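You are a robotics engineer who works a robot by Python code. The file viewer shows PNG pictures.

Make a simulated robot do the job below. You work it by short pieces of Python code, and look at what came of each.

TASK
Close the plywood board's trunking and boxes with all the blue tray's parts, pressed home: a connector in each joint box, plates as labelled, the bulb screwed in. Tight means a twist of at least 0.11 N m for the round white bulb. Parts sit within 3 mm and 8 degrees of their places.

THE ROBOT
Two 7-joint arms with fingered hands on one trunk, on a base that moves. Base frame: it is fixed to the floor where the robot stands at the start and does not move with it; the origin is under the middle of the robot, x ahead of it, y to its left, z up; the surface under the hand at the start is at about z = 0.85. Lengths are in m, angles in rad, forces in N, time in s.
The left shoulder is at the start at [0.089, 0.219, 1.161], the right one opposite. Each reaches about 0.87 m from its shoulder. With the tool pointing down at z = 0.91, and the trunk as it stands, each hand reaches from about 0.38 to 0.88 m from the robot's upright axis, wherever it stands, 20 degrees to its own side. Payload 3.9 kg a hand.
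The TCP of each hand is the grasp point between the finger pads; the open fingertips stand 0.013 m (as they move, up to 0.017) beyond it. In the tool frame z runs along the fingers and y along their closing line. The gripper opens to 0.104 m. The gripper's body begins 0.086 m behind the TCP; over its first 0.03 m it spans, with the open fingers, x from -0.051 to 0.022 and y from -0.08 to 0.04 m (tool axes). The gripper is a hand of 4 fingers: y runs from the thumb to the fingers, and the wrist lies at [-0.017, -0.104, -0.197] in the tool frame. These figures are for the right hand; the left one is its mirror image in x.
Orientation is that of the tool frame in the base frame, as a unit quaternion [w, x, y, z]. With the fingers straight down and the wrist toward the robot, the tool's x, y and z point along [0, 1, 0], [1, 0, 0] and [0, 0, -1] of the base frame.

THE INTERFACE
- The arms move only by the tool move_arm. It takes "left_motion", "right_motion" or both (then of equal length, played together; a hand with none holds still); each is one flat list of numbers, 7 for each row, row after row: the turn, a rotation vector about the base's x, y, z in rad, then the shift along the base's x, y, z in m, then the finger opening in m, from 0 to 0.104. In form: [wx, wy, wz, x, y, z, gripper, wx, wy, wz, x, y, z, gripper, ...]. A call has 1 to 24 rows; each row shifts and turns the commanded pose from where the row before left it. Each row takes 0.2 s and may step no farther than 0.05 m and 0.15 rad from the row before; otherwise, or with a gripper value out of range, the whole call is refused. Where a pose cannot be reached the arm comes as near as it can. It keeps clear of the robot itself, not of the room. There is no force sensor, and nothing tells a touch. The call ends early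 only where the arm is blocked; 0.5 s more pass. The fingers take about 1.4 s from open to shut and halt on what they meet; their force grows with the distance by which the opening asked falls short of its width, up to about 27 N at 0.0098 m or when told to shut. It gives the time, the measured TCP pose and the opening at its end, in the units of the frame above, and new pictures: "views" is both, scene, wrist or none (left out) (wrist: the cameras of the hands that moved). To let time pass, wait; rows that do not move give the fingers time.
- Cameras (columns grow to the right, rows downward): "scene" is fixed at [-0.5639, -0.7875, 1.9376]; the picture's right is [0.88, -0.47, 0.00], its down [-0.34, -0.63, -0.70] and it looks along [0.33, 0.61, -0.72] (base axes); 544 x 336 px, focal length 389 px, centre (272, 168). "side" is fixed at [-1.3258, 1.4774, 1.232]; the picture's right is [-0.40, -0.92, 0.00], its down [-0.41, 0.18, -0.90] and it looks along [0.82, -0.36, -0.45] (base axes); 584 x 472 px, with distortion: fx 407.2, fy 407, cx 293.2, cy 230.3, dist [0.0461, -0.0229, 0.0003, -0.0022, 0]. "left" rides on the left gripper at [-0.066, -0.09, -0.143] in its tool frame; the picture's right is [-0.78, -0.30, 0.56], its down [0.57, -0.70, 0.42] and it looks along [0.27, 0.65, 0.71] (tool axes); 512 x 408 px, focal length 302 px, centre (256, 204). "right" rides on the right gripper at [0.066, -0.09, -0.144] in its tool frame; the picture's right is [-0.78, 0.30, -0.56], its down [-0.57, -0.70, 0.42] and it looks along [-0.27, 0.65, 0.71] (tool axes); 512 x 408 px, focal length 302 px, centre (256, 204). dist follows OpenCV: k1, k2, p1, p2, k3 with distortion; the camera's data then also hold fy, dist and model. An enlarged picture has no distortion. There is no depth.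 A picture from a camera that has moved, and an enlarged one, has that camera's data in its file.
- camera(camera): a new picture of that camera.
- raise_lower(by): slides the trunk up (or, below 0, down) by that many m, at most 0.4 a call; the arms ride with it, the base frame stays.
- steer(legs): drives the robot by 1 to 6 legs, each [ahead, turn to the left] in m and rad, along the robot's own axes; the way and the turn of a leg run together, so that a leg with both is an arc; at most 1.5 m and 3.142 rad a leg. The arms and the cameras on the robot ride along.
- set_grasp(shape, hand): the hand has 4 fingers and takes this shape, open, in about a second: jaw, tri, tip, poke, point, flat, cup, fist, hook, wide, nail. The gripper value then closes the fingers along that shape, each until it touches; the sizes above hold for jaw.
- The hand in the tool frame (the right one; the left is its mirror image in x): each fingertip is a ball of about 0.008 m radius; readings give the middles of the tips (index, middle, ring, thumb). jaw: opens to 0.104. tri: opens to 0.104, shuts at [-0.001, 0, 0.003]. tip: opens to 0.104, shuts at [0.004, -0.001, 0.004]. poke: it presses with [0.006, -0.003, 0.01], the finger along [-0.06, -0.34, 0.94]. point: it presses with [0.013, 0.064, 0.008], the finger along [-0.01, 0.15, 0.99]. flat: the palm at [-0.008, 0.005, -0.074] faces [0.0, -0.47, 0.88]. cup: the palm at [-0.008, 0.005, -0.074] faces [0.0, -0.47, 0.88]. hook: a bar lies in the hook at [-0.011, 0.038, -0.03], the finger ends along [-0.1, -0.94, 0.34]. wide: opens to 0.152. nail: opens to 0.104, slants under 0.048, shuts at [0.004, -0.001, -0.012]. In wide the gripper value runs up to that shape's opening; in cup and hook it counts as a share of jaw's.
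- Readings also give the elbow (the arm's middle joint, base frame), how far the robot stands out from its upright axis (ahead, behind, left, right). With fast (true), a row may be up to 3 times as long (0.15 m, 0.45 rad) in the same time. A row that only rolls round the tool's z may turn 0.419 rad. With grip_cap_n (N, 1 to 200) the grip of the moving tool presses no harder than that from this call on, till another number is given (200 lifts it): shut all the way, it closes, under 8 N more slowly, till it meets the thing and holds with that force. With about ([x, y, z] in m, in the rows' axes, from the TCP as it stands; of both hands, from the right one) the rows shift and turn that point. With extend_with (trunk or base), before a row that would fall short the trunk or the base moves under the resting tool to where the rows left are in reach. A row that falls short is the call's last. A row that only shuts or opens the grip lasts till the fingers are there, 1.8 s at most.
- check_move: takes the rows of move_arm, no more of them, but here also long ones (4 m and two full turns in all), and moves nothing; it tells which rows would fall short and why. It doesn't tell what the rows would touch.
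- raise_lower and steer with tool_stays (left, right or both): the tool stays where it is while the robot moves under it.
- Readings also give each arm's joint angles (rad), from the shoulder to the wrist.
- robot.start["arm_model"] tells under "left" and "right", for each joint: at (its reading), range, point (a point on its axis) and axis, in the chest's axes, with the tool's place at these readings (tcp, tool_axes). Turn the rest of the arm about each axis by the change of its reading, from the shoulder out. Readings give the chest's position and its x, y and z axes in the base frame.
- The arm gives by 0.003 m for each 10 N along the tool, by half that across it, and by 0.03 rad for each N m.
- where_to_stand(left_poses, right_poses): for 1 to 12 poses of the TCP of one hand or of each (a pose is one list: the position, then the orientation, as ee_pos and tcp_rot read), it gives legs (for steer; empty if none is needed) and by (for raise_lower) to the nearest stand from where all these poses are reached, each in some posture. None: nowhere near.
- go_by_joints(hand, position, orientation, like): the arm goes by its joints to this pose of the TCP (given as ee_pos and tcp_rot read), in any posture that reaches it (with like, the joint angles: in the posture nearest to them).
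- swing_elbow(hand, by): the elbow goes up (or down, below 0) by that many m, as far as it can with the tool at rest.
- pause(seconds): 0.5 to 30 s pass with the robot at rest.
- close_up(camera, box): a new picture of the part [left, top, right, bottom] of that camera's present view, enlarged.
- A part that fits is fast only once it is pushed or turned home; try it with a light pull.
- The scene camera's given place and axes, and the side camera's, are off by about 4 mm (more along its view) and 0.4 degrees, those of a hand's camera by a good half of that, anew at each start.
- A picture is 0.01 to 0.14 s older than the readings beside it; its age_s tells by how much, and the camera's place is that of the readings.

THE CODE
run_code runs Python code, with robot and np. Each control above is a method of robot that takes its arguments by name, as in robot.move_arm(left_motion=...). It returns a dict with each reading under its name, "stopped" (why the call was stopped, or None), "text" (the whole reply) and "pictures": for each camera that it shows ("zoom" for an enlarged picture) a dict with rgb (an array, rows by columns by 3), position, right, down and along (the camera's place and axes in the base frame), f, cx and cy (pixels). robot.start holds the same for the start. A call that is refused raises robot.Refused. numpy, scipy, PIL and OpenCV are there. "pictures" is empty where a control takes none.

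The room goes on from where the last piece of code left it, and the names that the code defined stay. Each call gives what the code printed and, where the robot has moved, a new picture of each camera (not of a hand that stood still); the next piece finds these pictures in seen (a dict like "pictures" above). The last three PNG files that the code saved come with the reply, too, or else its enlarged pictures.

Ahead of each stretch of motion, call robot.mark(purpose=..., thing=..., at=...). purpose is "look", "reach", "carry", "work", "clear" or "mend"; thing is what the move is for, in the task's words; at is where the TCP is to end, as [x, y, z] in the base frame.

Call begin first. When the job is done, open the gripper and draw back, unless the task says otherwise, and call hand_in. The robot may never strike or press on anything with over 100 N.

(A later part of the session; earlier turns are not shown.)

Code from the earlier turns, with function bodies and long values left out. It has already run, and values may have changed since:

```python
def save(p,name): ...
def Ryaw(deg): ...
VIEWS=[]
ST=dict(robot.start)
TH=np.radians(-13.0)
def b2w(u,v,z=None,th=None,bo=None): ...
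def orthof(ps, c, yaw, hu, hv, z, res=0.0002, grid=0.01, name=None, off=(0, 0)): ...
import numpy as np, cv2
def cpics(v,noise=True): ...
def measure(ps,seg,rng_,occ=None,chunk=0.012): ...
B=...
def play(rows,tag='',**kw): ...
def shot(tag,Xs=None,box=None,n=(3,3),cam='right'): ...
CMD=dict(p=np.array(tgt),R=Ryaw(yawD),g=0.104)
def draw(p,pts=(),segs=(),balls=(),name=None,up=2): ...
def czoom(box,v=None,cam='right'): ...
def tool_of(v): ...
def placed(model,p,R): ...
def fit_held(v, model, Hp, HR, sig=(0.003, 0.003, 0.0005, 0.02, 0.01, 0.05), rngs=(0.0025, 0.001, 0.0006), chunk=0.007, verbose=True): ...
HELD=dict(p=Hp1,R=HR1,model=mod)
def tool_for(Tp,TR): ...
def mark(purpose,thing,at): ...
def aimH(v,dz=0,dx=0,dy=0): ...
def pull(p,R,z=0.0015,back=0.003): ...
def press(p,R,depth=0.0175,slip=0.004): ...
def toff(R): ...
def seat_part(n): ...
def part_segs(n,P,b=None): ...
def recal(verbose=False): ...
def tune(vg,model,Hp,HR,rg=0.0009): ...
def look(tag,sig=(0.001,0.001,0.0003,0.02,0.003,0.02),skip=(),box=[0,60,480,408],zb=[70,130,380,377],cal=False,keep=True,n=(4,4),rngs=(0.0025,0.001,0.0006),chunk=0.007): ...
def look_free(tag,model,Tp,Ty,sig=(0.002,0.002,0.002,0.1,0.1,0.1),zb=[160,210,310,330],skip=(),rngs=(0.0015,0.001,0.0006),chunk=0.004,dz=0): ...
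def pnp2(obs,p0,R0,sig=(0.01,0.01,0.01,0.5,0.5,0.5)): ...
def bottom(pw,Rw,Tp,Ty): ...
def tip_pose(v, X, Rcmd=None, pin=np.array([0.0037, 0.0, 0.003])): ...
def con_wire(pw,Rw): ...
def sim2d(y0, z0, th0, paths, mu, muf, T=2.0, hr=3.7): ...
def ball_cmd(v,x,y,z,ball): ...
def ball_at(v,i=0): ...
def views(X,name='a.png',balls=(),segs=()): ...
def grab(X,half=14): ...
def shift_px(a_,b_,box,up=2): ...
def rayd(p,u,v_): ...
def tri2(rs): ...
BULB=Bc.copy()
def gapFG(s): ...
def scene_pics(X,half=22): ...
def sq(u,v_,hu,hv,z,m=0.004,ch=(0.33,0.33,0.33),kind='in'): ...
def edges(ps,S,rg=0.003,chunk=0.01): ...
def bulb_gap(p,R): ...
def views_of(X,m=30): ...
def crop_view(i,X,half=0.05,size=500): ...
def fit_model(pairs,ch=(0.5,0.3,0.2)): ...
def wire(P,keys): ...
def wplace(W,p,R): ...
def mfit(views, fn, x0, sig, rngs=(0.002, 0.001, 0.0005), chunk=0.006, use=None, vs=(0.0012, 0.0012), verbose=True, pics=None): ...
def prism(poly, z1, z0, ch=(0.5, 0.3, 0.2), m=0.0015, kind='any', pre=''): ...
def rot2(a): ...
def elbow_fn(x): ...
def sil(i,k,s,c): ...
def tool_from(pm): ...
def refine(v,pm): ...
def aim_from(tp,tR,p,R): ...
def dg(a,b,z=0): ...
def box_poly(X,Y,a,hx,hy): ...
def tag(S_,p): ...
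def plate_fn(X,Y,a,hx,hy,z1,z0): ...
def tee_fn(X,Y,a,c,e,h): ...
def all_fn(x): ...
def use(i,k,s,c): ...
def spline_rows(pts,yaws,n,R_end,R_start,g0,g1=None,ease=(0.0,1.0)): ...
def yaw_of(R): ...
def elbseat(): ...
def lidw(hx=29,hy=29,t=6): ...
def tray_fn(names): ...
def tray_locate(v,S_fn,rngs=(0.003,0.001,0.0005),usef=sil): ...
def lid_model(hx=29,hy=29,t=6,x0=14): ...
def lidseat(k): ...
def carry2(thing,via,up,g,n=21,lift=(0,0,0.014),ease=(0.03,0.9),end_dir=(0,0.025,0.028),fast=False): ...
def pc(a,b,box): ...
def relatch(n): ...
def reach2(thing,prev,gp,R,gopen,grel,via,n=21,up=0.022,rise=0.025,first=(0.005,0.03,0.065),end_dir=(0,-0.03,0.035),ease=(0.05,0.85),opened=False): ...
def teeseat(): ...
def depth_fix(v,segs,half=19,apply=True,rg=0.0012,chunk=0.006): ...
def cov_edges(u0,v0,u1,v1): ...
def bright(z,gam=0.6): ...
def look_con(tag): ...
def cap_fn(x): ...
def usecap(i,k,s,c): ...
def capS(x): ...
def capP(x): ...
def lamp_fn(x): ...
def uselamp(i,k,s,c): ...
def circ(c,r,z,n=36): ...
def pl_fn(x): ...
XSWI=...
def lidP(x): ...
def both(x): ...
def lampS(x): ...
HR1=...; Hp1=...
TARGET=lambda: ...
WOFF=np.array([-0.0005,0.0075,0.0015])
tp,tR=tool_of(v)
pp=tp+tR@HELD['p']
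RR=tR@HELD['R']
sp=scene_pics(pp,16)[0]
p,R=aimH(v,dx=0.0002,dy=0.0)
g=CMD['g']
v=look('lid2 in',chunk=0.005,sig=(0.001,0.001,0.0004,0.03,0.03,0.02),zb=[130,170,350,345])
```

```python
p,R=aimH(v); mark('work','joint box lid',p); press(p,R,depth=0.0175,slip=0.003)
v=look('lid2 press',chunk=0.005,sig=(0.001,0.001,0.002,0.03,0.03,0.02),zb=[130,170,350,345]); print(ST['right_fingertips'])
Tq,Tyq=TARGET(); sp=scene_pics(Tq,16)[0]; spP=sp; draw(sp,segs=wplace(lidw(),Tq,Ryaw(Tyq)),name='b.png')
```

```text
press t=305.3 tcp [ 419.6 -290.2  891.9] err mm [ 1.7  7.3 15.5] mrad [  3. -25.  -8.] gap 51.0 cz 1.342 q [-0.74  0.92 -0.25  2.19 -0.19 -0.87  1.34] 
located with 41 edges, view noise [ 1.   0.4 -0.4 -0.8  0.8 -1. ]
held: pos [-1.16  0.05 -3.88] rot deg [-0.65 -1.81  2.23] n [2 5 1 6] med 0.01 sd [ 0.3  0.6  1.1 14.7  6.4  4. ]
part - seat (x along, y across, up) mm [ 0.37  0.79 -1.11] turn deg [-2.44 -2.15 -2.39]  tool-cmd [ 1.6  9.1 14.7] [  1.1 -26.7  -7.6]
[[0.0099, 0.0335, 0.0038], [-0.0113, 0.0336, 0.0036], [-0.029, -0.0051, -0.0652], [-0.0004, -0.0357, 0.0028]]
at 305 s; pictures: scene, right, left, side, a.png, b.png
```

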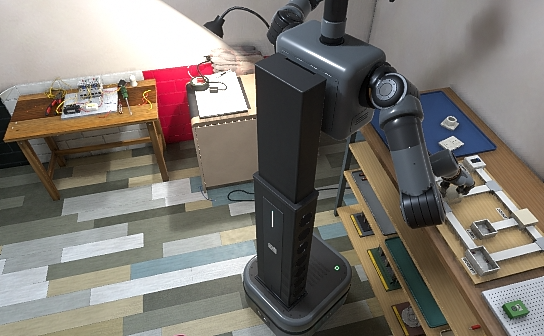

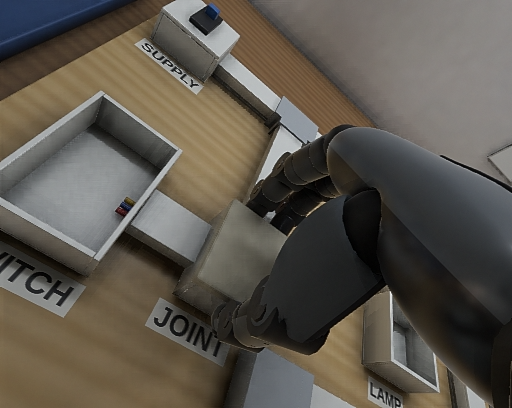

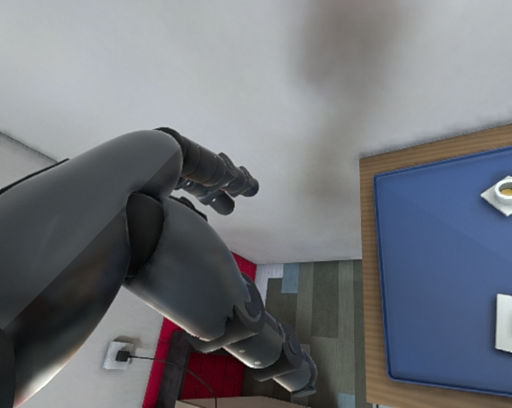

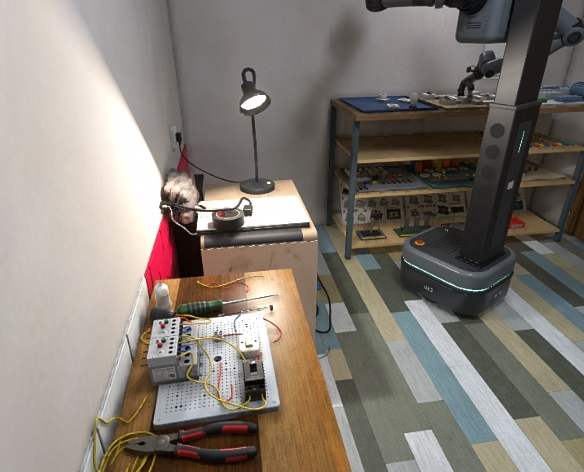

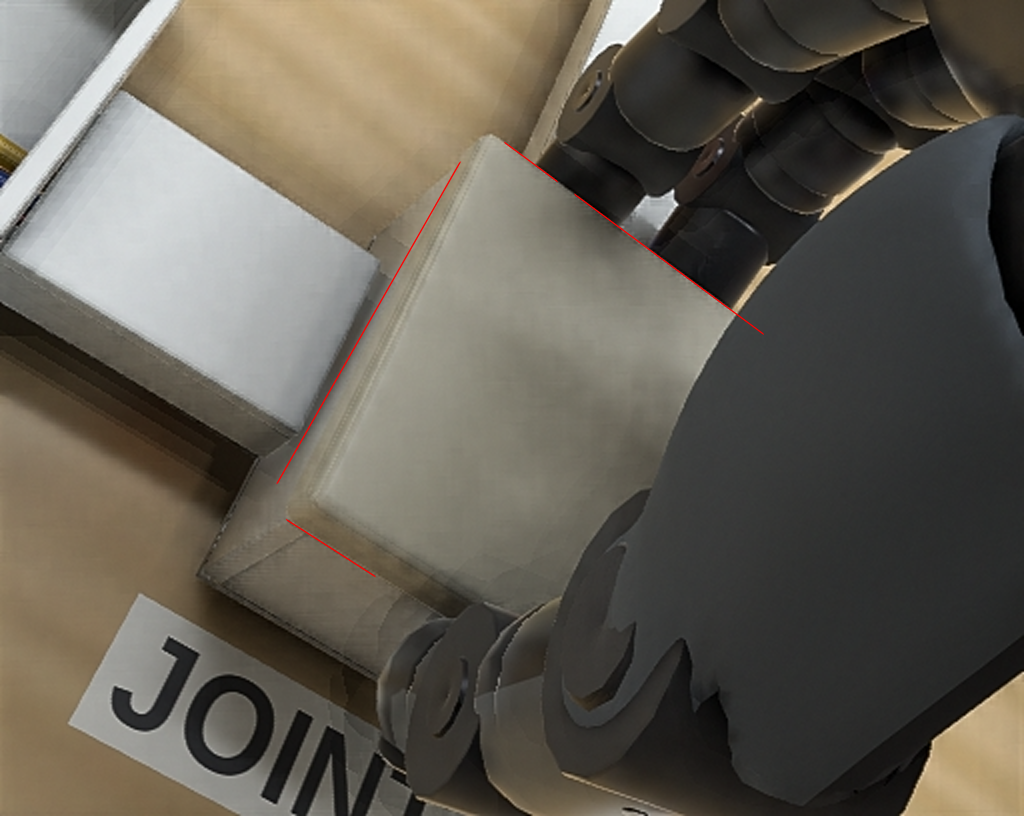

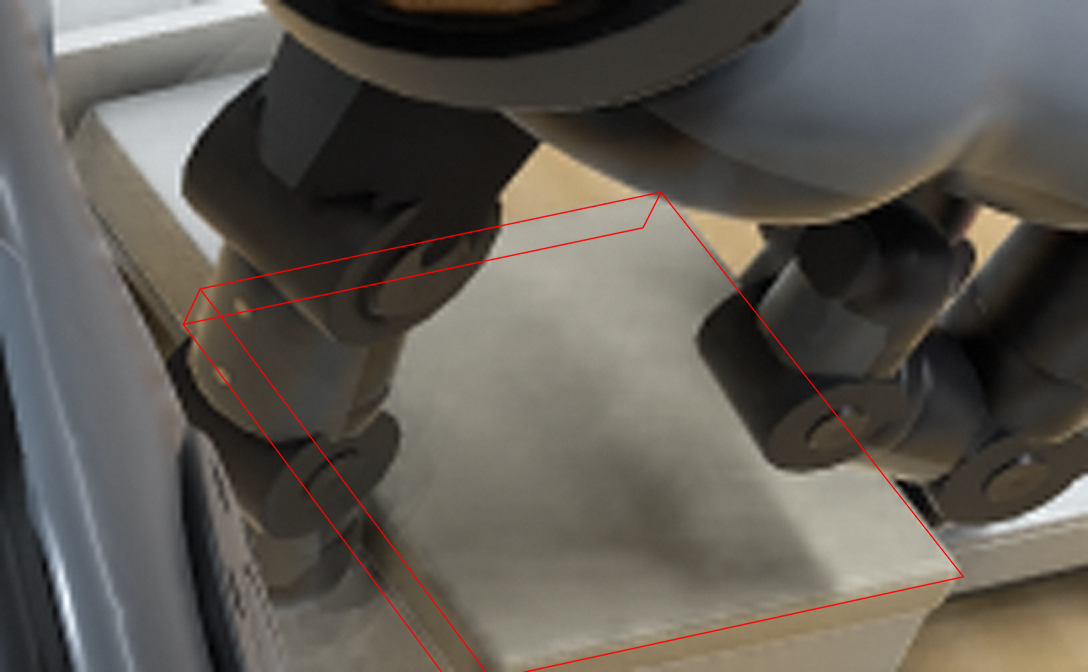

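```python
def lid_h(T,Ty,hx=29,hy=29,half=16,show=None,which=('far','left','rightb')):
    TR=Ryaw(Ty); ps=scene_pics(T,half); c=ps[0]['position']; out={}
    E={'far':(((-hx+3,hy-.1,.35),(hx-3,hy-.1,.35),(0,-1,0),'any',0,0)),'left':(((hx-.1,-hy+3,.35),(hx-.1,hy-3,.35),(-1,0,0),'any',0,0)),
       'rightb':(((-hx+.1,-hy+3,5.75),(-hx+.1,hy-3,5.75),(1,0,0),'any',0,0)),'nearb':(((-hx+3,-hy+.1,5.75),(hx-3,-hy+.1,5.75),(0,1,0),'any',0,0))}
    for k in which:
        s=placed(fit_model([E[k]],ch=(0.1,0.3,0.6)),T,TR)[0]; m=np.cross(s[1]-s[0],s[0]-c); m/=np.linalg.norm(m)
        o=measure(ps,s,0.0025,None,0.008); out[k]=[round(q[1]*(m@s[4])/m[2]*1e3,1) for q in o]
    print(out)
    if show: draw(ps[0],segs=wplace(lidw(hx,hy),T,TR),name=show)
T2=b2w(B['uT'],B['vJ2'],B['zb']+0.0065)
lid_h(T2,Tyq,show='c.png',which=('far','left','rightb','nearb')); lid_h(Tq,Tyq)
HELD['p']=np.array([-0.9,-0.3,-5.0])*1e-3; HELD['R']=np.eye(3)
pull(p,R,0.0008,back=0.0025)
lid_h(Tq,Tyq,show='b.png')
v=look('lid2 pull',chunk=0.005,sig=(0.001,0.001,0.002,0.01,0.005,0.005),zb=[130,170,350,345]); print(ST['right_fingertips'])
```

```text
{'far': [np.float64(1.3), np.float64(1.3), np.float64(1.3), np.float64(1.3), np.float64(1.3)], 'left': [np.float64(-0.4), np.float64(0.0), np.float64(-0.1), np.float64(0.7), np.float64(0.8), np.float64(0.7)], 'rightb': [], 'nearb': [np.float64(0.2), np.float64(0.2), np.float64(0.3), np.float64(0.3), np.float64(0.3), np.float64(0.2)]}
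{'far': [np.float64(1.1), np.float64(0.9), np.float64(1.4), np.float64(-1.0), np.float64(1.4)], 'left': [np.float64(2.9), np.float64(0.9), np.float64(0.9)], 'rightb': []}
pull t=306.2 tcp [ 418.5 -290.2  893.4] err mm [ 0.6  7.3 -1.3] mrad [ 3. -2. -7.] gap 50.8 cz 1.341 q [-0.75  0.94 -0.24  2.22 -0.15 -0.89  1.34] 
{'far': [np.float64(1.2), np.float64(2.6), np.float64(1.3)], 'left': [np.float64(-1.3), np.float64(-1.7), np.float64(0.8), np.float64(1.1), np.float64(0.7)], 'rightb': [np.float64(1.1)]}
located with 41 edges, view noise [-0.7 -0.9  0.9 -0.3 -0.8  0.2]
held: pos [ 0.4  -0.15 -3.32] rot deg [0.06 0.45 0.27] n [2 6 2 7] med 0.03 sd [0.2 0.4 0.7 8.3 3.9 3.1]
part - seat (x along, y across, up) mm [ 1.48 -0.08  0.84] turn deg [-0.46 -0.19 -0.34]  tool-cmd [ 0.7  8.8 -1.1] [ 1.6 -4.1 -6.6]
[[0.0103, 0.0343, 0.0037], [-0.011, 0.0334, 0.0037], [-0.029, -0.0051, -0.0652], [-0.0004, -0.0357, 0.0028]]
at 306 s; pictures: scene, left, side, c.png, b.png, a.png
```

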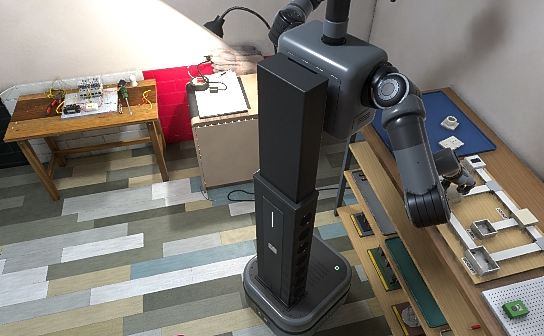

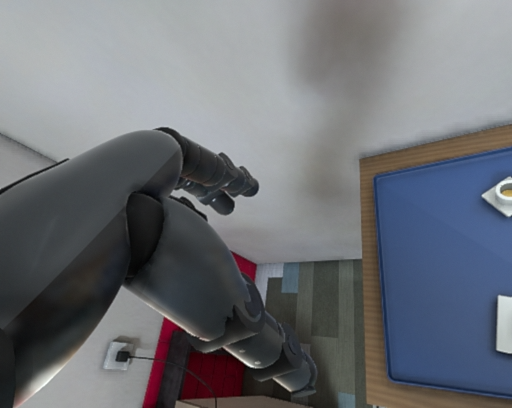

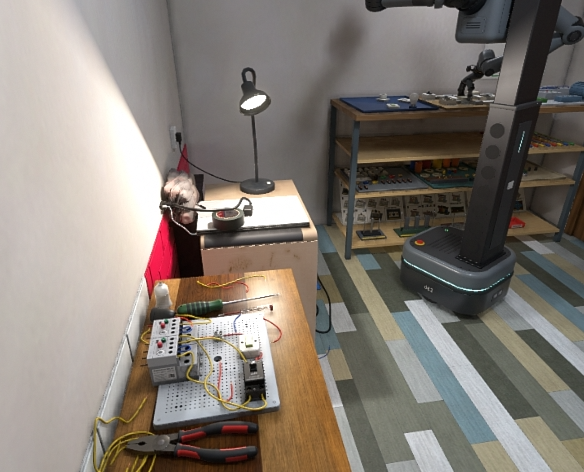

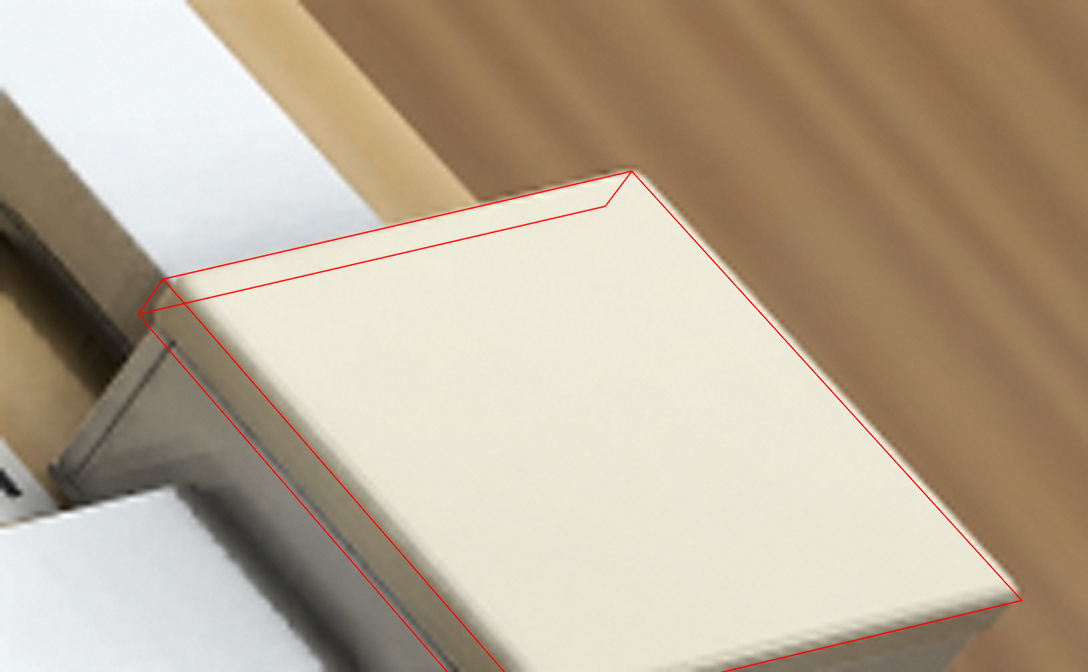

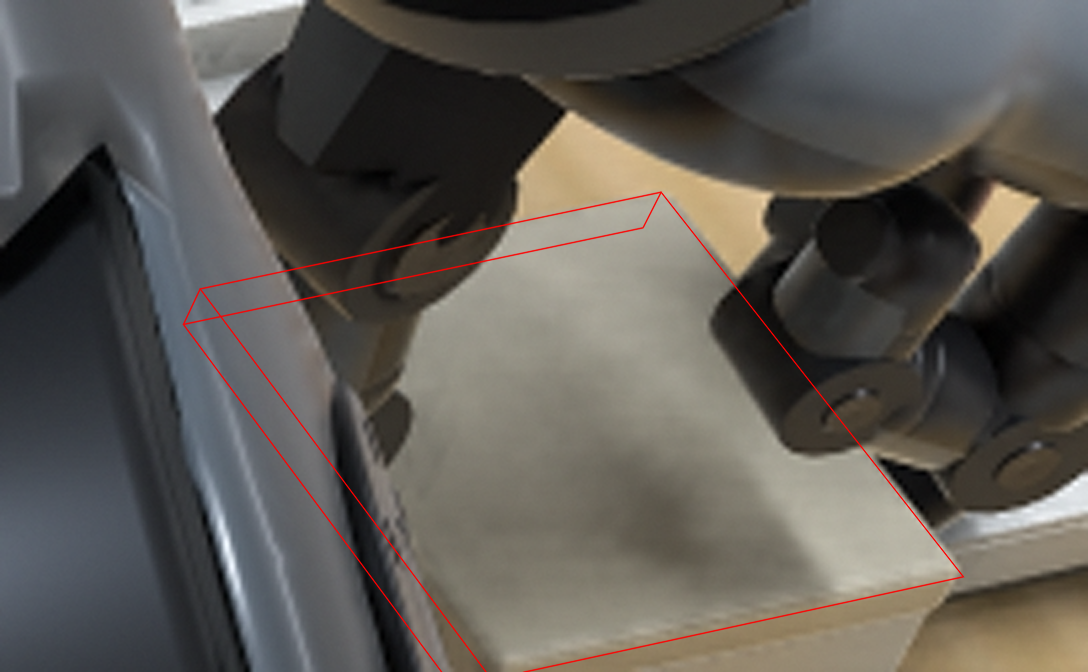

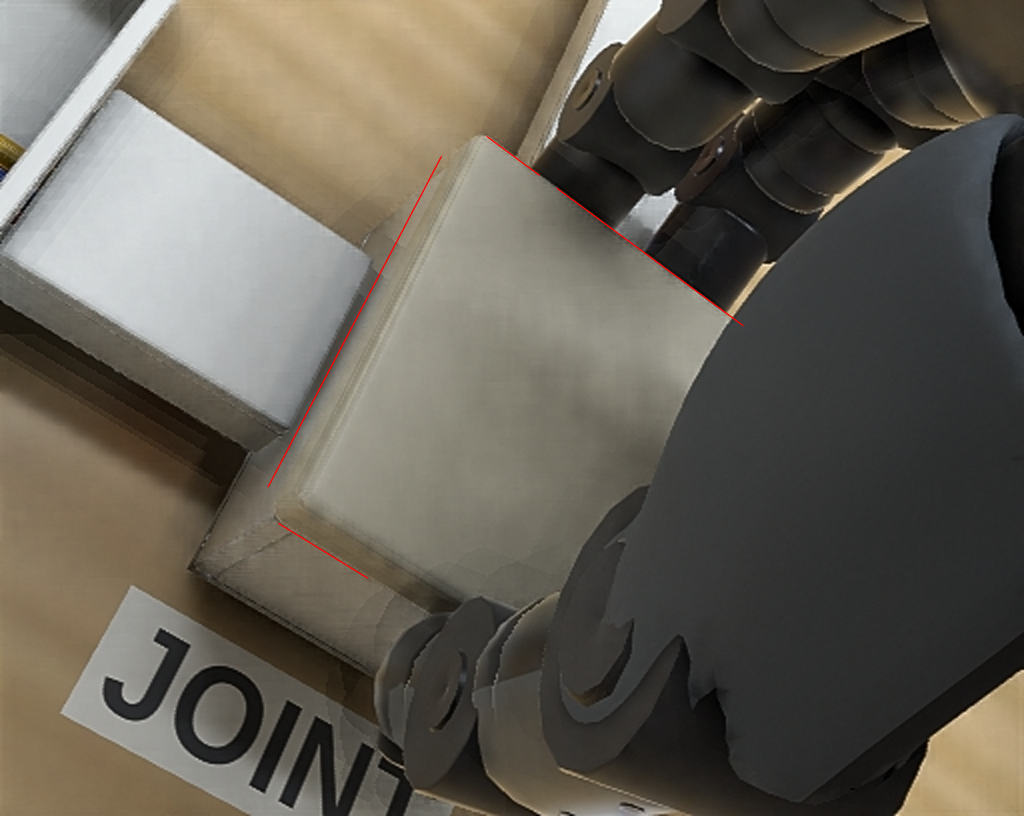

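```python
def hand_gap(p,R,c=None,r=0.025):
    c=R.T@((BULB if c is None else c)-p); d=[]
    for lo,hi in (([-0.051,-0.069,-0.129],[0.025,0.075,-0.03]),([-0.022,-0.058,-0.03],[0.022,0.058,0.013]),([-0.051,-0.08,-0.116],[0.022,0.04,-0.086])):
        d.append(np.linalg.norm(c-np.clip(c,lo,hi))-r)
    return min(d)
def reach_rows(gp,R,gopen,grel,via,n=21,up=0.022,rise=0.025,first=(0.005,0.03,0.065),end_dir=(0,-0.03,0.035),ease=(0.05,0.85)):
    a=CMD['p'].copy(); Ra=CMD['R'].copy(); pre=gp+[0,0,up]-WOFF; a1=a+[0,0,rise]
    return [(a1,Ra,grel)]+spline_rows([a1,a+first]+[np.array(q) for q in via]+[pre+end_dir,pre+np.array(end_dir)*[0.1,0.1,0.35]],(yaw_of(Ra),yaw_of(R)),n,R,Ra,grel,gopen,ease=ease)+[(pre,R,gopen)]
yaw=np.degrees(XSWI[2])+90; R0=Ryaw(yaw)
gp=np.r_[XSWI[:2],B['zf']+0.0127+0.0012]+R0[:,0]*0.0005
WOFF=np.array([-0.0005,0.0075,0.0015])
kw=dict(n=19,up=0.022,rise=0.02,first=(0.006,0.014,0.04),end_dir=(0.014,-0.008,0.04),ease=(0.08,0.85))
via=[(0.47,-0.17,0.952),(0.545,-0.01,0.962)]
rows=reach_rows(gp,R0,0.068,0.066,via,**kw); print([round(hand_gap(r[0]+WOFF,r[1])*1e3) for r in rows],round(hand_gap(gp,R0)*1e3))
```

```text
step 0.0242 turn 0.092
[265, 253, 232, 211, 189, 167, 146, 126, 109, 96, 85, 76, 68, 60, 50, 40, 31, 25, 21, 16, 9] 5
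at 306 s; pictures: none, as the robot has not moved
```

```python
reach2('switch plate','joint box lid',gp,R0,0.068,0.066,via,**kw)
v=shot('switch pre',box=[0,60,440,408],n=(4,4)); vs_pre=v
def plate_pre(v,X7,yaw,hx,hy=28.9):
    tp0,tR0=tool_of(v); M=lid_model(hx,hy)
    Hp=tR0.T@(np.r_[X7[:2],B['zf']+0.0127]-tp0); HR=tR0.T@Ryaw(yaw); print('expected',np.round(Hp*1e3,2))
    Hp,HR=fit_held(v,M,Hp,HR,sig=(0.002,0.002,0.0007,0.002,0.002,0.02),rngs=(0.003,0.001,0.0006),chunk=0.005); tune(v,M,Hp,HR)
    draw(czoom([110,150,350,340],v),segs=placed(M,tp0+tR0@Hp,tR0@HR),name='a.png'); return Hp,HR,tp0,tR0
Hp,HR,tp0,tR0=plate_pre(v,XSWI,yaw,42.9)
lid_h(Tq,Tyq,show='b.png',which=('far','left','nearb'))
```

```text
step 0.0242 turn 0.092
open t=307.5 tcp [ 417.9 -290.8  895.9] err mm [0.  6.7 1.2] mrad [ 5.  2. -9.] gap 68.0 cz 1.343 q [-0.75  0.95 -0.24  2.22 -0.14 -0.9   1.34] 
pre t=312.2 tcp [525.2  99.1 891.8] err mm [2.7 7.5 3.2] mrad [-0.  8. -6.] gap 68.9 cz 1.343 q [ 0.51  0.68 -1.01  1.75  0.66 -0.81  0.22] 
[[0.0114, 0.0421, 0.0052], [-0.011, 0.0424, 0.0039], [-0.0299, -0.0071, -0.0535], [-0.0001, -0.0416, 0.0031]]
expected [ 0.09 -1.08 22.89]
held: pos [-0.81 -1.65 22.53] rot deg [-0.03 -0.46 -0.27] n [ 5 10  5  7] med 0.01 sd [0.  0.1 0.2 2.  1.8 1.6]
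edge offsets [np.float64(-0.01), np.float64(-0.0), np.float64(-0.0), np.float64(-0.0)]
{'far': [np.float64(1.5), np.float64(1.4), np.float64(1.6)], 'left': [np.float64(1.6), np.float64(0.0), np.float64(0.8), np.float64(0.8)], 'nearb': [np.float64(0.3), np.float64(0.3), np.float64(0.5), np.float64(0.4)]}
at 312 s; pictures: scene, right, side, a.png, b.png
```

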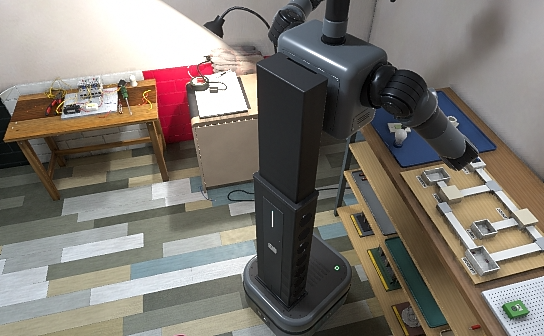

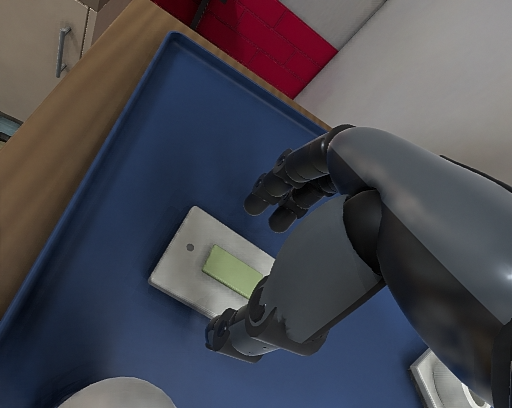

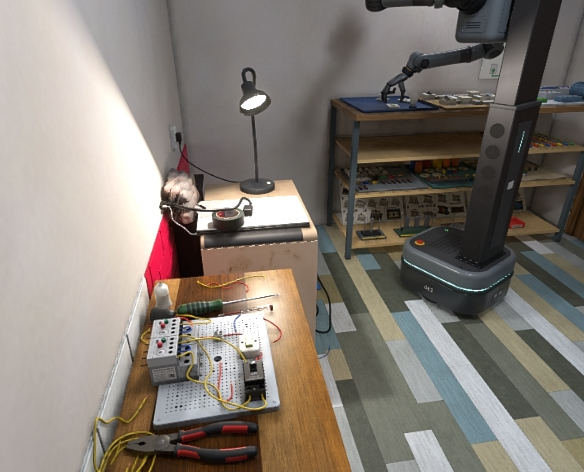

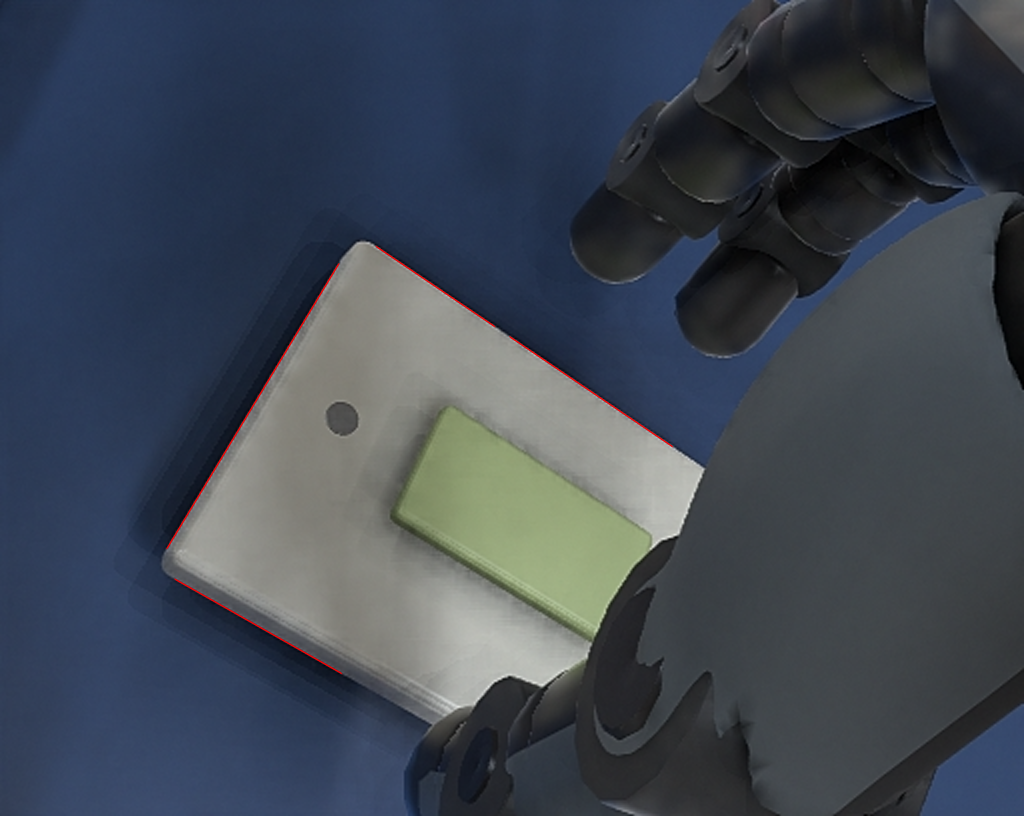

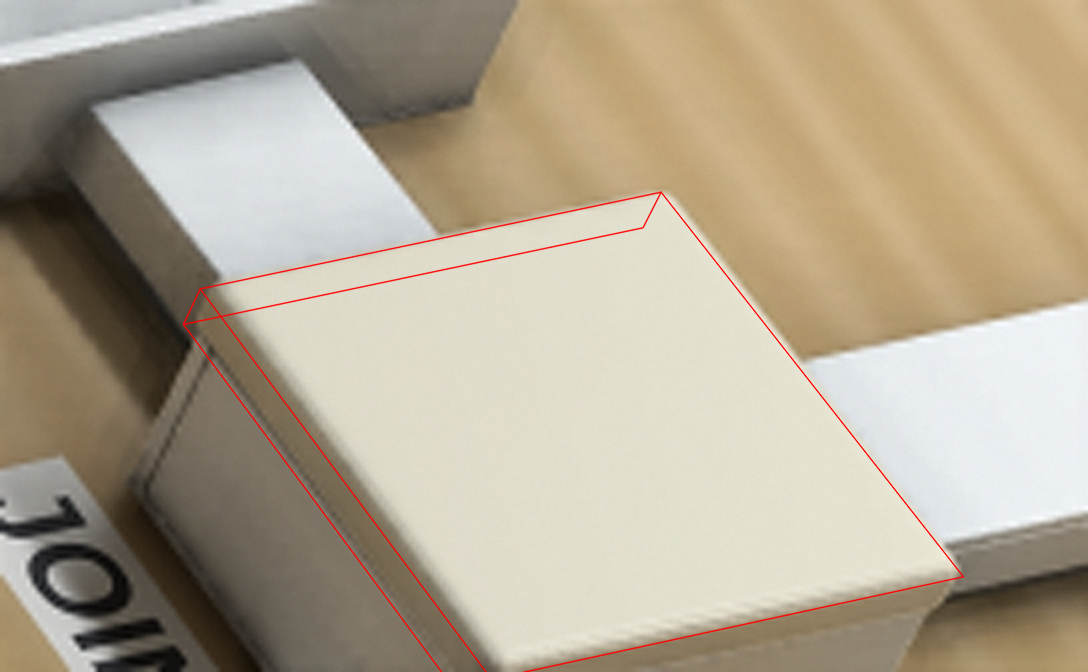

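```python
def plate_grip(Hp,HR,tp0,tR0,hx,tagn,dz=0.0014,dx=0.0,dy=0.0005,g0=0.068):
    lp=tp0+tR0@Hp; lR=Ryaw(yaw_of(tR0@HR)); gp=lp+[0,0,dz]+lR[:,0]*dx+lR[:,1]*dy
    p,R=aim_from(tp0,tR0,gp,lR); print(np.round((p-CMD['p'])*1e3,1))
    play([(p+[0,0,0.013],R,g0),(p+[0,0,0.004],R,g0),(p,R,g0),(p,R,0.045)],'grip'); print(ST['right_fingertips'])
    v=shot(tagn+' grip',box=[0,60,440,408],n=(4,4)); t0,t0R=tool_of(v); M=lid_model(hx,28.9)
    H1=t0R.T@(lp-t0); print('by readings',np.round(H1*1e3,2)); H1[1]=0
    H1,R1=fit_held(v,M,H1,t0R.T@lR,sig=(0.002,0.002,0.001,0.003,0.003,0.03),rngs=(0.003,0.001,0.0006),chunk=0.005)
    draw(czoom([120,160,340,335],v),segs=placed(M,t0+t0R@H1,t0R@R1),name='a.png'); HELD.update(p=H1,R=R1,model=M); return v
v=plate_grip(Hp,HR,tp0,tR0,42.9,'switch')
```

```text
[  0.   -1.3 -21.1]
grip t=314.4 tcp [523.2  97.  868.9] err mm [0.7 6.8 1.4] mrad [-1.  8. -9.] gap 47.9 cz 1.343 q [ 0.49  0.65 -1.03  1.7   0.64 -0.77  0.2 ] 
[[0.0093, 0.0337, 0.004], [-0.0111, 0.0337, 0.0039], [-0.0304, -0.0065, -0.0591], [-0.0005, -0.0351, 0.0026]]
by readings [-0.24  0.13  1.41]
held: pos [-0.37 -0.83  0.85] rot deg [-0.18  0.08 -0.07] n [ 5 10  5  5] med 0.01 sd [0.1 0.2 0.3 2.9 2.4 1.8]
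at 314 s; pictures: scene, right, side, a.png
```

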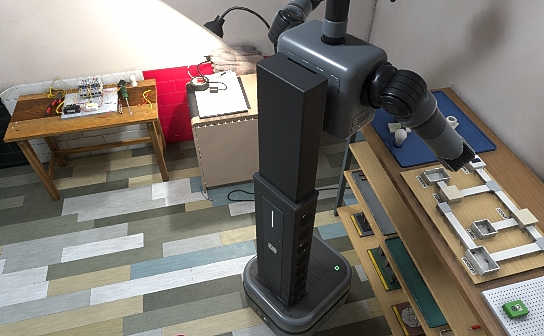

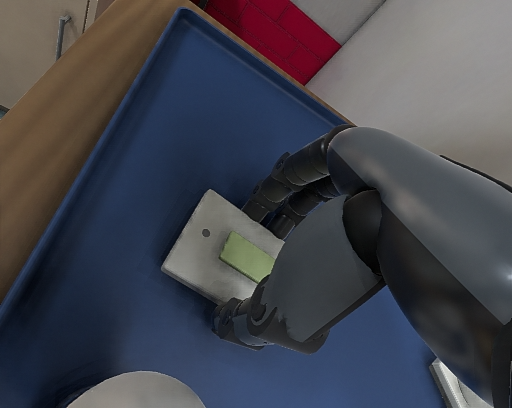

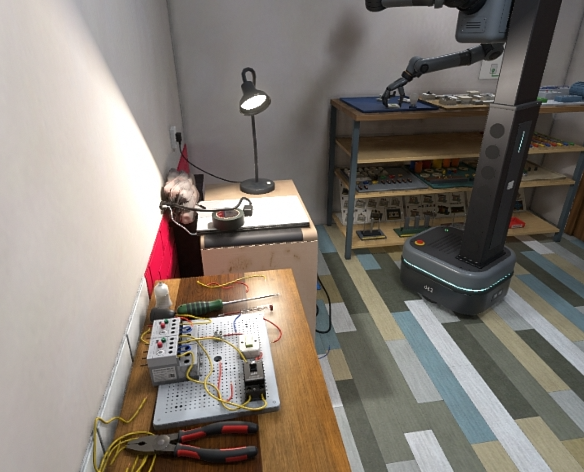

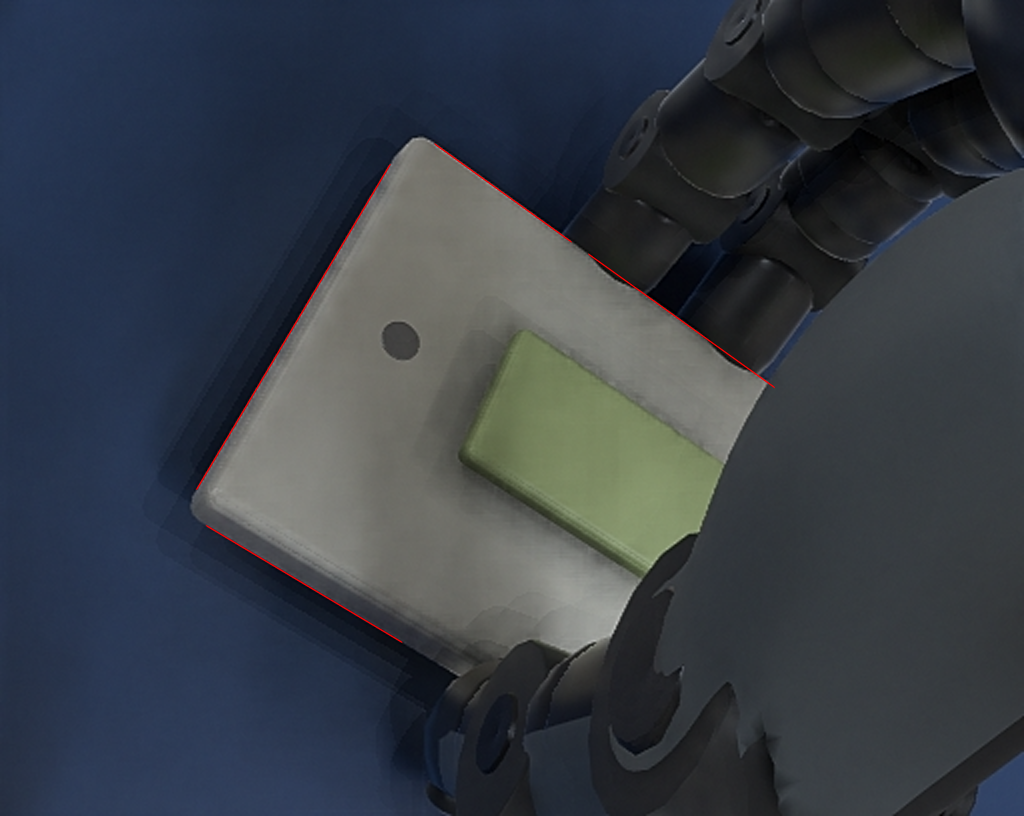

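```python
TARGET=lambda:(b2w(0,B['vSw'],B['zb']+0.0068),np.degrees(TH)+90); print(TARGET())
WOFF=np.array([0.0,0.0085,0.001])
def carry_rows(via,up,g,n=21,lift=(0,0,0.014),ease=(0.03,0.9),end_dir=(0,0.025,0.028)):
    Tp,Ty=TARGET()[:2]; pH,RH=tool_for(Tp+[0,0,up],Ryaw(Ty)); pH=pH-WOFF
    a=CMD['p'].copy(); Ra=CMD['R'].copy(); a1=a+lift
    return [(a+np.array(lift)*0.3,Ra,g),(a1,Ra,g)]+spline_rows([a1]+[np.array(q) for q in via]+[pH+end_dir,pH+np.array(end_dir)*[0.1,0.1,0.4]],(yaw_of(Ra),yaw_of(RH)),n,RH,Ra,g,ease=ease)+[(pH,RH,g)]
def part_gap(p,R,hx=0.043):
    c=R.T@(BULB-p); return np.linalg.norm(c-np.clip(c,[-hx,-0.029,-0.005],[hx,0.029,0.014]))-0.025
via=[(0.535,0.088,0.918),(0.553,0.025,0.955),(0.505,-0.10,0.952)]; kw=dict(n=16,ease=(0.08,0.9),end_dir=(0.012,0.02,0.02))
rows=carry_rows(via,0.017,CMD['g'],**kw); gaps=[(round(hand_gap(r[0]+WOFF,r[1])*1e3),round(part_gap(r[0]+WOFF,r[1])*1e3)) for r in rows]; print(gaps)
if min(min(x) for x in gaps[2:])>=12:
    carry2('switch plate',via,0.017,CMD['g'],**kw)
    v=look('switch hover',chunk=0.005,sig=(0.001,0.001,0.0003,0.02,0.01,0.02),zb=[110,160,350,350])
```

```text
(array([ 0.44070993, -0.19494337,  0.89640575]), np.float64(76.67366965256417))
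step 0.0236 turn 0.016
[(5, 49), (6, 46), (20, 47), (25, 46), (30, 40), (40, 37), (52, 37), (58, 39), (59, 40), (57, 39), (54, 40), (52, 49), (56, 64), (66, 81), (79, 99), (94, 119), (108, 139), (121, 158), (120, 160)]
step 0.0236 turn 0.016
hover t=318.7 tcp [ 440.5 -196.1  914.9] err mm [-0.   6.4  1.6] mrad [ -2.   7. -15.] gap 50.4 cz 1.341 q [ 0.02  1.64 -0.73  2.2   1.68 -0.4  -0.75] 
[[0.0105, 0.0324, 0.0039], [-0.0107, 0.0333, 0.0037], [-0.0301, -0.0049, -0.0646], [0.0001, -0.0364, 0.003]]
located with 2 edges, view noise [-1.2  0.1 -0.3 -0.2 -1.   0.5]
held: pos [-0.5  -1.36  0.83] rot deg [-0.14  1.22  0.05] n [ 5 10  5  5] med 0.02 sd [0.1 0.2 0.3 4.4 3.7 2.1]
part - seat (x along, y across, up) mm [ 1.64 -2.77 17.5 ] turn deg [ 0.08  1.49 -0.78]  tool-cmd [-2.2  6.7  1.5] [  0.6   6.  -11.5]
at 319 s; pictures: scene, right, side, a.png
```

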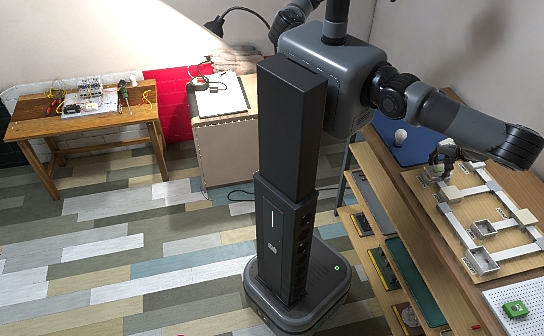

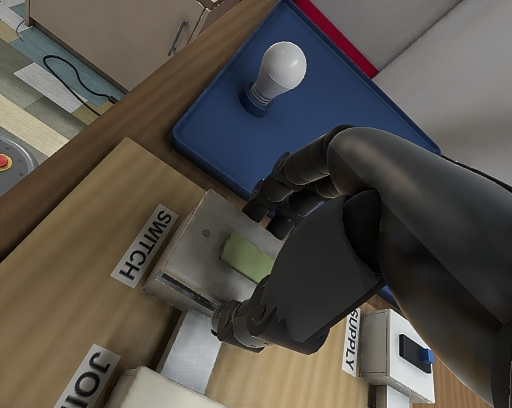

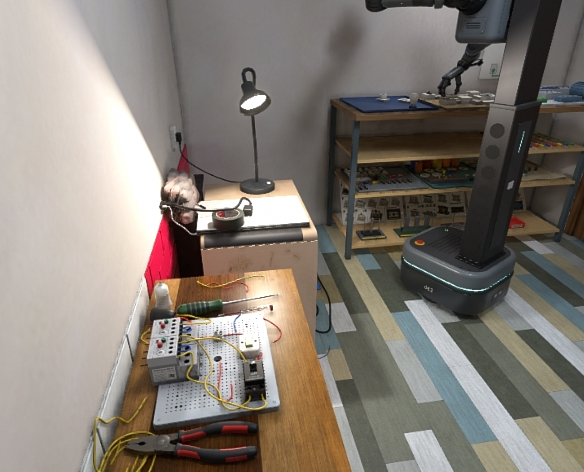

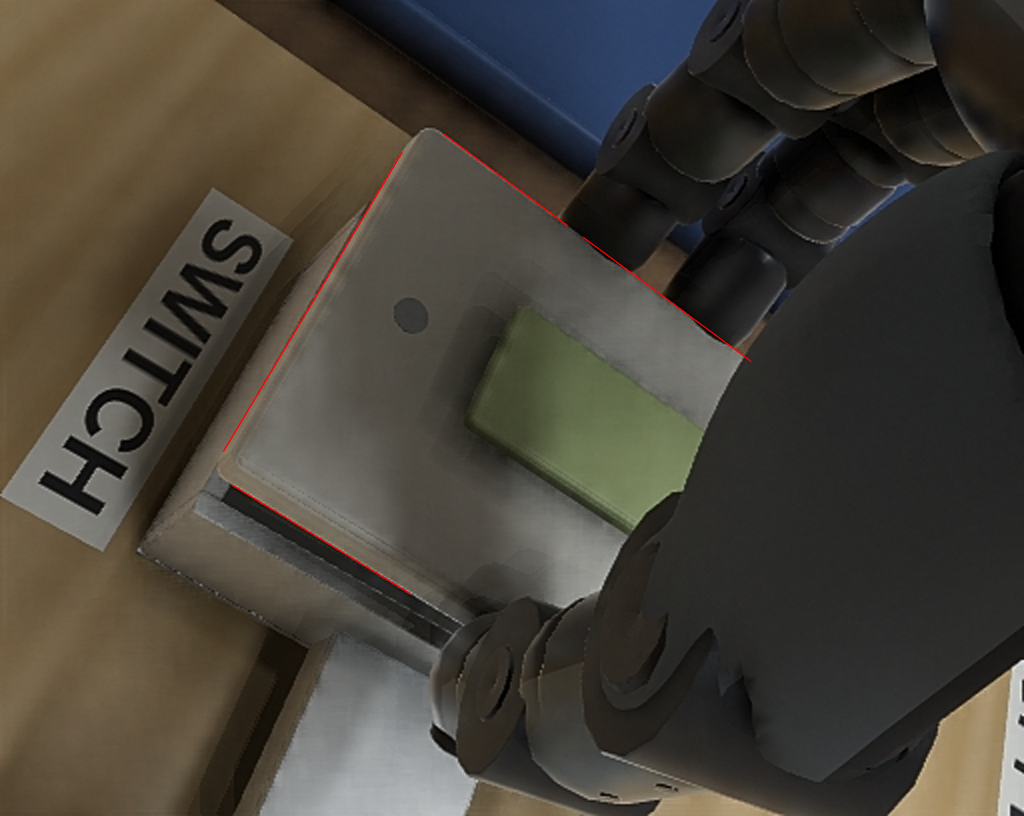

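```python
print([(i,w['tag']) for i,w in enumerate(VIEWS)][110:])
iE=[i for i,w in enumerate(VIEWS) if w['tag'] in('E hover','lid2 hover','cap hover')]
ims=[orthof(cpics(VIEWS[i]),b2w(0,0,0),TH,0.05,0.10,0.8635,res=0.00025,grid=0.01,off=(-0.03,0.05)) for i in iE+[len(VIEWS)-1]]
save(np.concatenate([np.concatenate(ims[:2],1),np.concatenate(ims[2:4],1)],0),'a.png')
```

```text
[(110, 'E pre'), (111, 'E grip'), (112, 'E hover'), (113, 'E low'), (114, 'E low2'), (115, 'E in'), (116, 'E press'), (117, 'E pull'), (118, 'H pre'), (119, 'bulb from H'), (120, 'H grip'), (121, 'H hover'), (122, 'H low'), (123, 'H low2'), (124, 'H in'), (125, 'H press'), (126, 'H pull'), (127, 'cap pre'), (128, 'cap drag'), (129, 'cap grip'), (130, 'cap hover'), (131, 'cap low'), (132, 'cap low2'), (133, 'cap in'), (134, 'cap slide'), (135, 'cap press'), (136, 'cap pull'), (137, 'cap pull2'), (138, 'cap press2'), (139, 'cap pull3'), (140, 'lid2 pre'), (141, 'lid2 grip'), (142, 'lid2 hover'), (143, 'lid2 low'), (144, 'lid2 in'), (145, 'lid2 press'), (146, 'lid2 pull'), (147, 'switch pre'), (148, 'switch grip'), (149, 'switch hover')]
(v, parts=(), bd=True)
at 319 s; pictures: a.png
```

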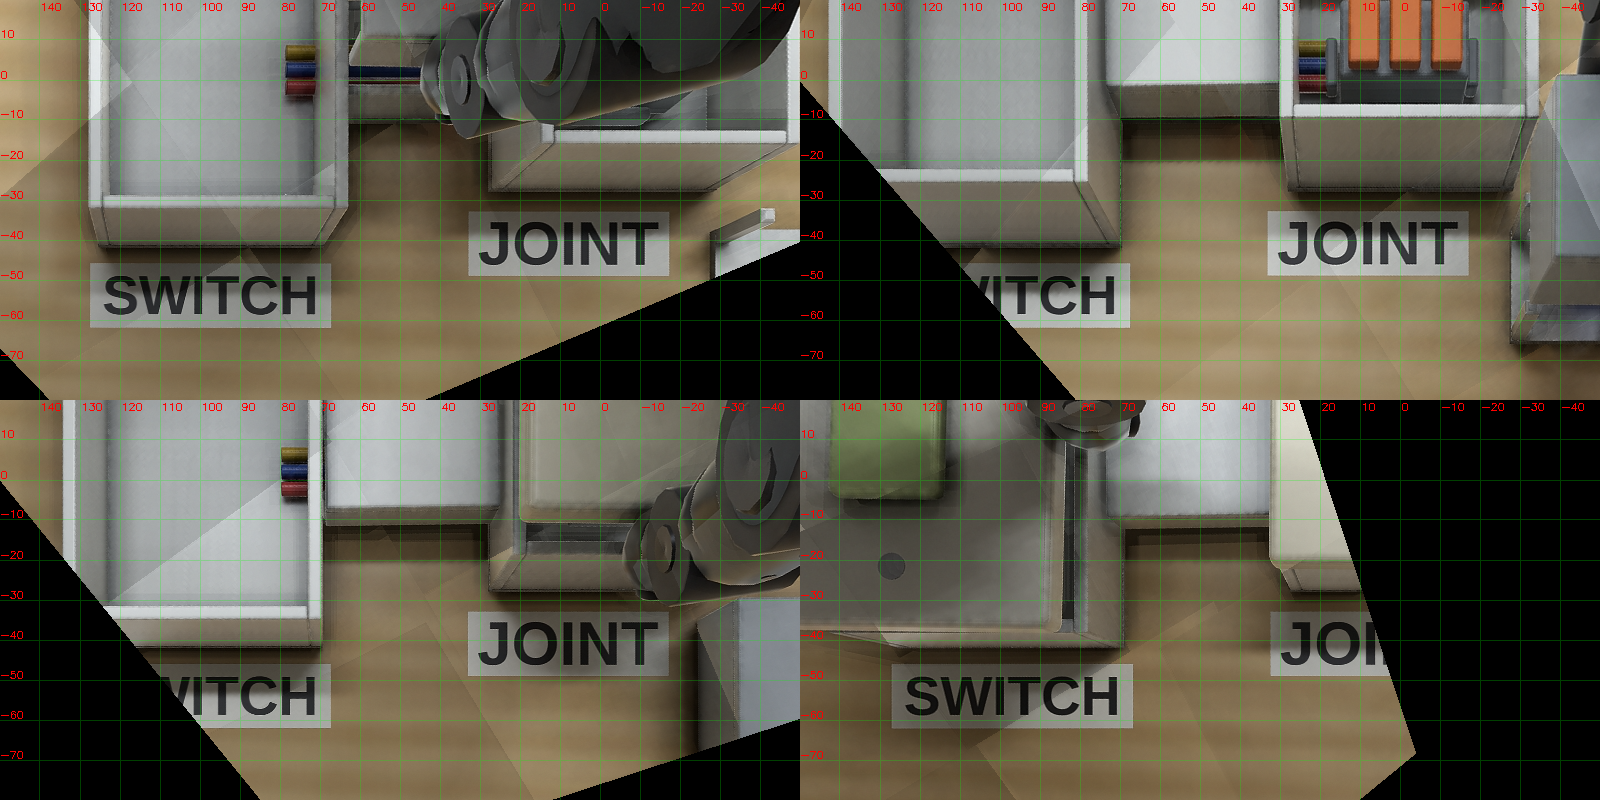

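```python
ZBD=0.8635
def rect_segs(u0,u1,v0,v1,z,name,ch=(0.0,0.2,0.8),m=0.0015):
    C=[b2w(u0,v0,z),b2w(u1,v0,z),b2w(u1,v1,z),b2w(u0,v1,z)]; c=np.mean(C,0); S_={}
    for i in range(4):
        a,b=C[i],C[(i+1)%4]; d=(b-a)/np.linalg.norm(b-a); n=c-(a+b)/2; n/=np.linalg.norm(n)
        S_['e%d/%s'%(i,name)]=(a+d*m,b-d*m,'in',0,n,ch)
    return S_
Xs=b2w(0.14,0.12,ZBD); print([(round(float(o[0]),1),o[1],o[3]) for o in views_of(Xs)[:12]])
ims=[orthof(cpics(VIEWS[i]),b2w(0,0,0),TH,0.04,0.05,ZBD,res=0.00025,grid=0.01,off=(0.14,0.12)) for i in (112,142,149)]
ims2=[orthof(cpics(VIEWS[i]),b2w(0,0,0),TH,0.04,0.05,ZBD,res=0.00025,grid=0.01,off=o) for i,o in ((142,(-0.01,-0.155)),(121,(-0.10,-0.2566)),(121,(0.14,-0.12)))]
save(np.concatenate([np.concatenate(ims,1),np.concatenate(ims2,1)],0),'a.png')
```

```text
[(7.5, 63, 'F press'), (7.4, 64, 'F pull'), (7.3, 62, 'F in'), (7.0, 61, 'F low'), (6.9, 95, 'tee over'), (6.5, 60, 'F hover'), (4.1, 145, 'lid2 press'), (4.1, 146, 'lid2 pull'), (4.0, 109, 'con1 press'), (4.0, 144, 'lid2 in'), (4.0, 105, 'con1 low4'), (4.0, 104, 'con1 low3')]
at 319 s; pictures: a.png
```

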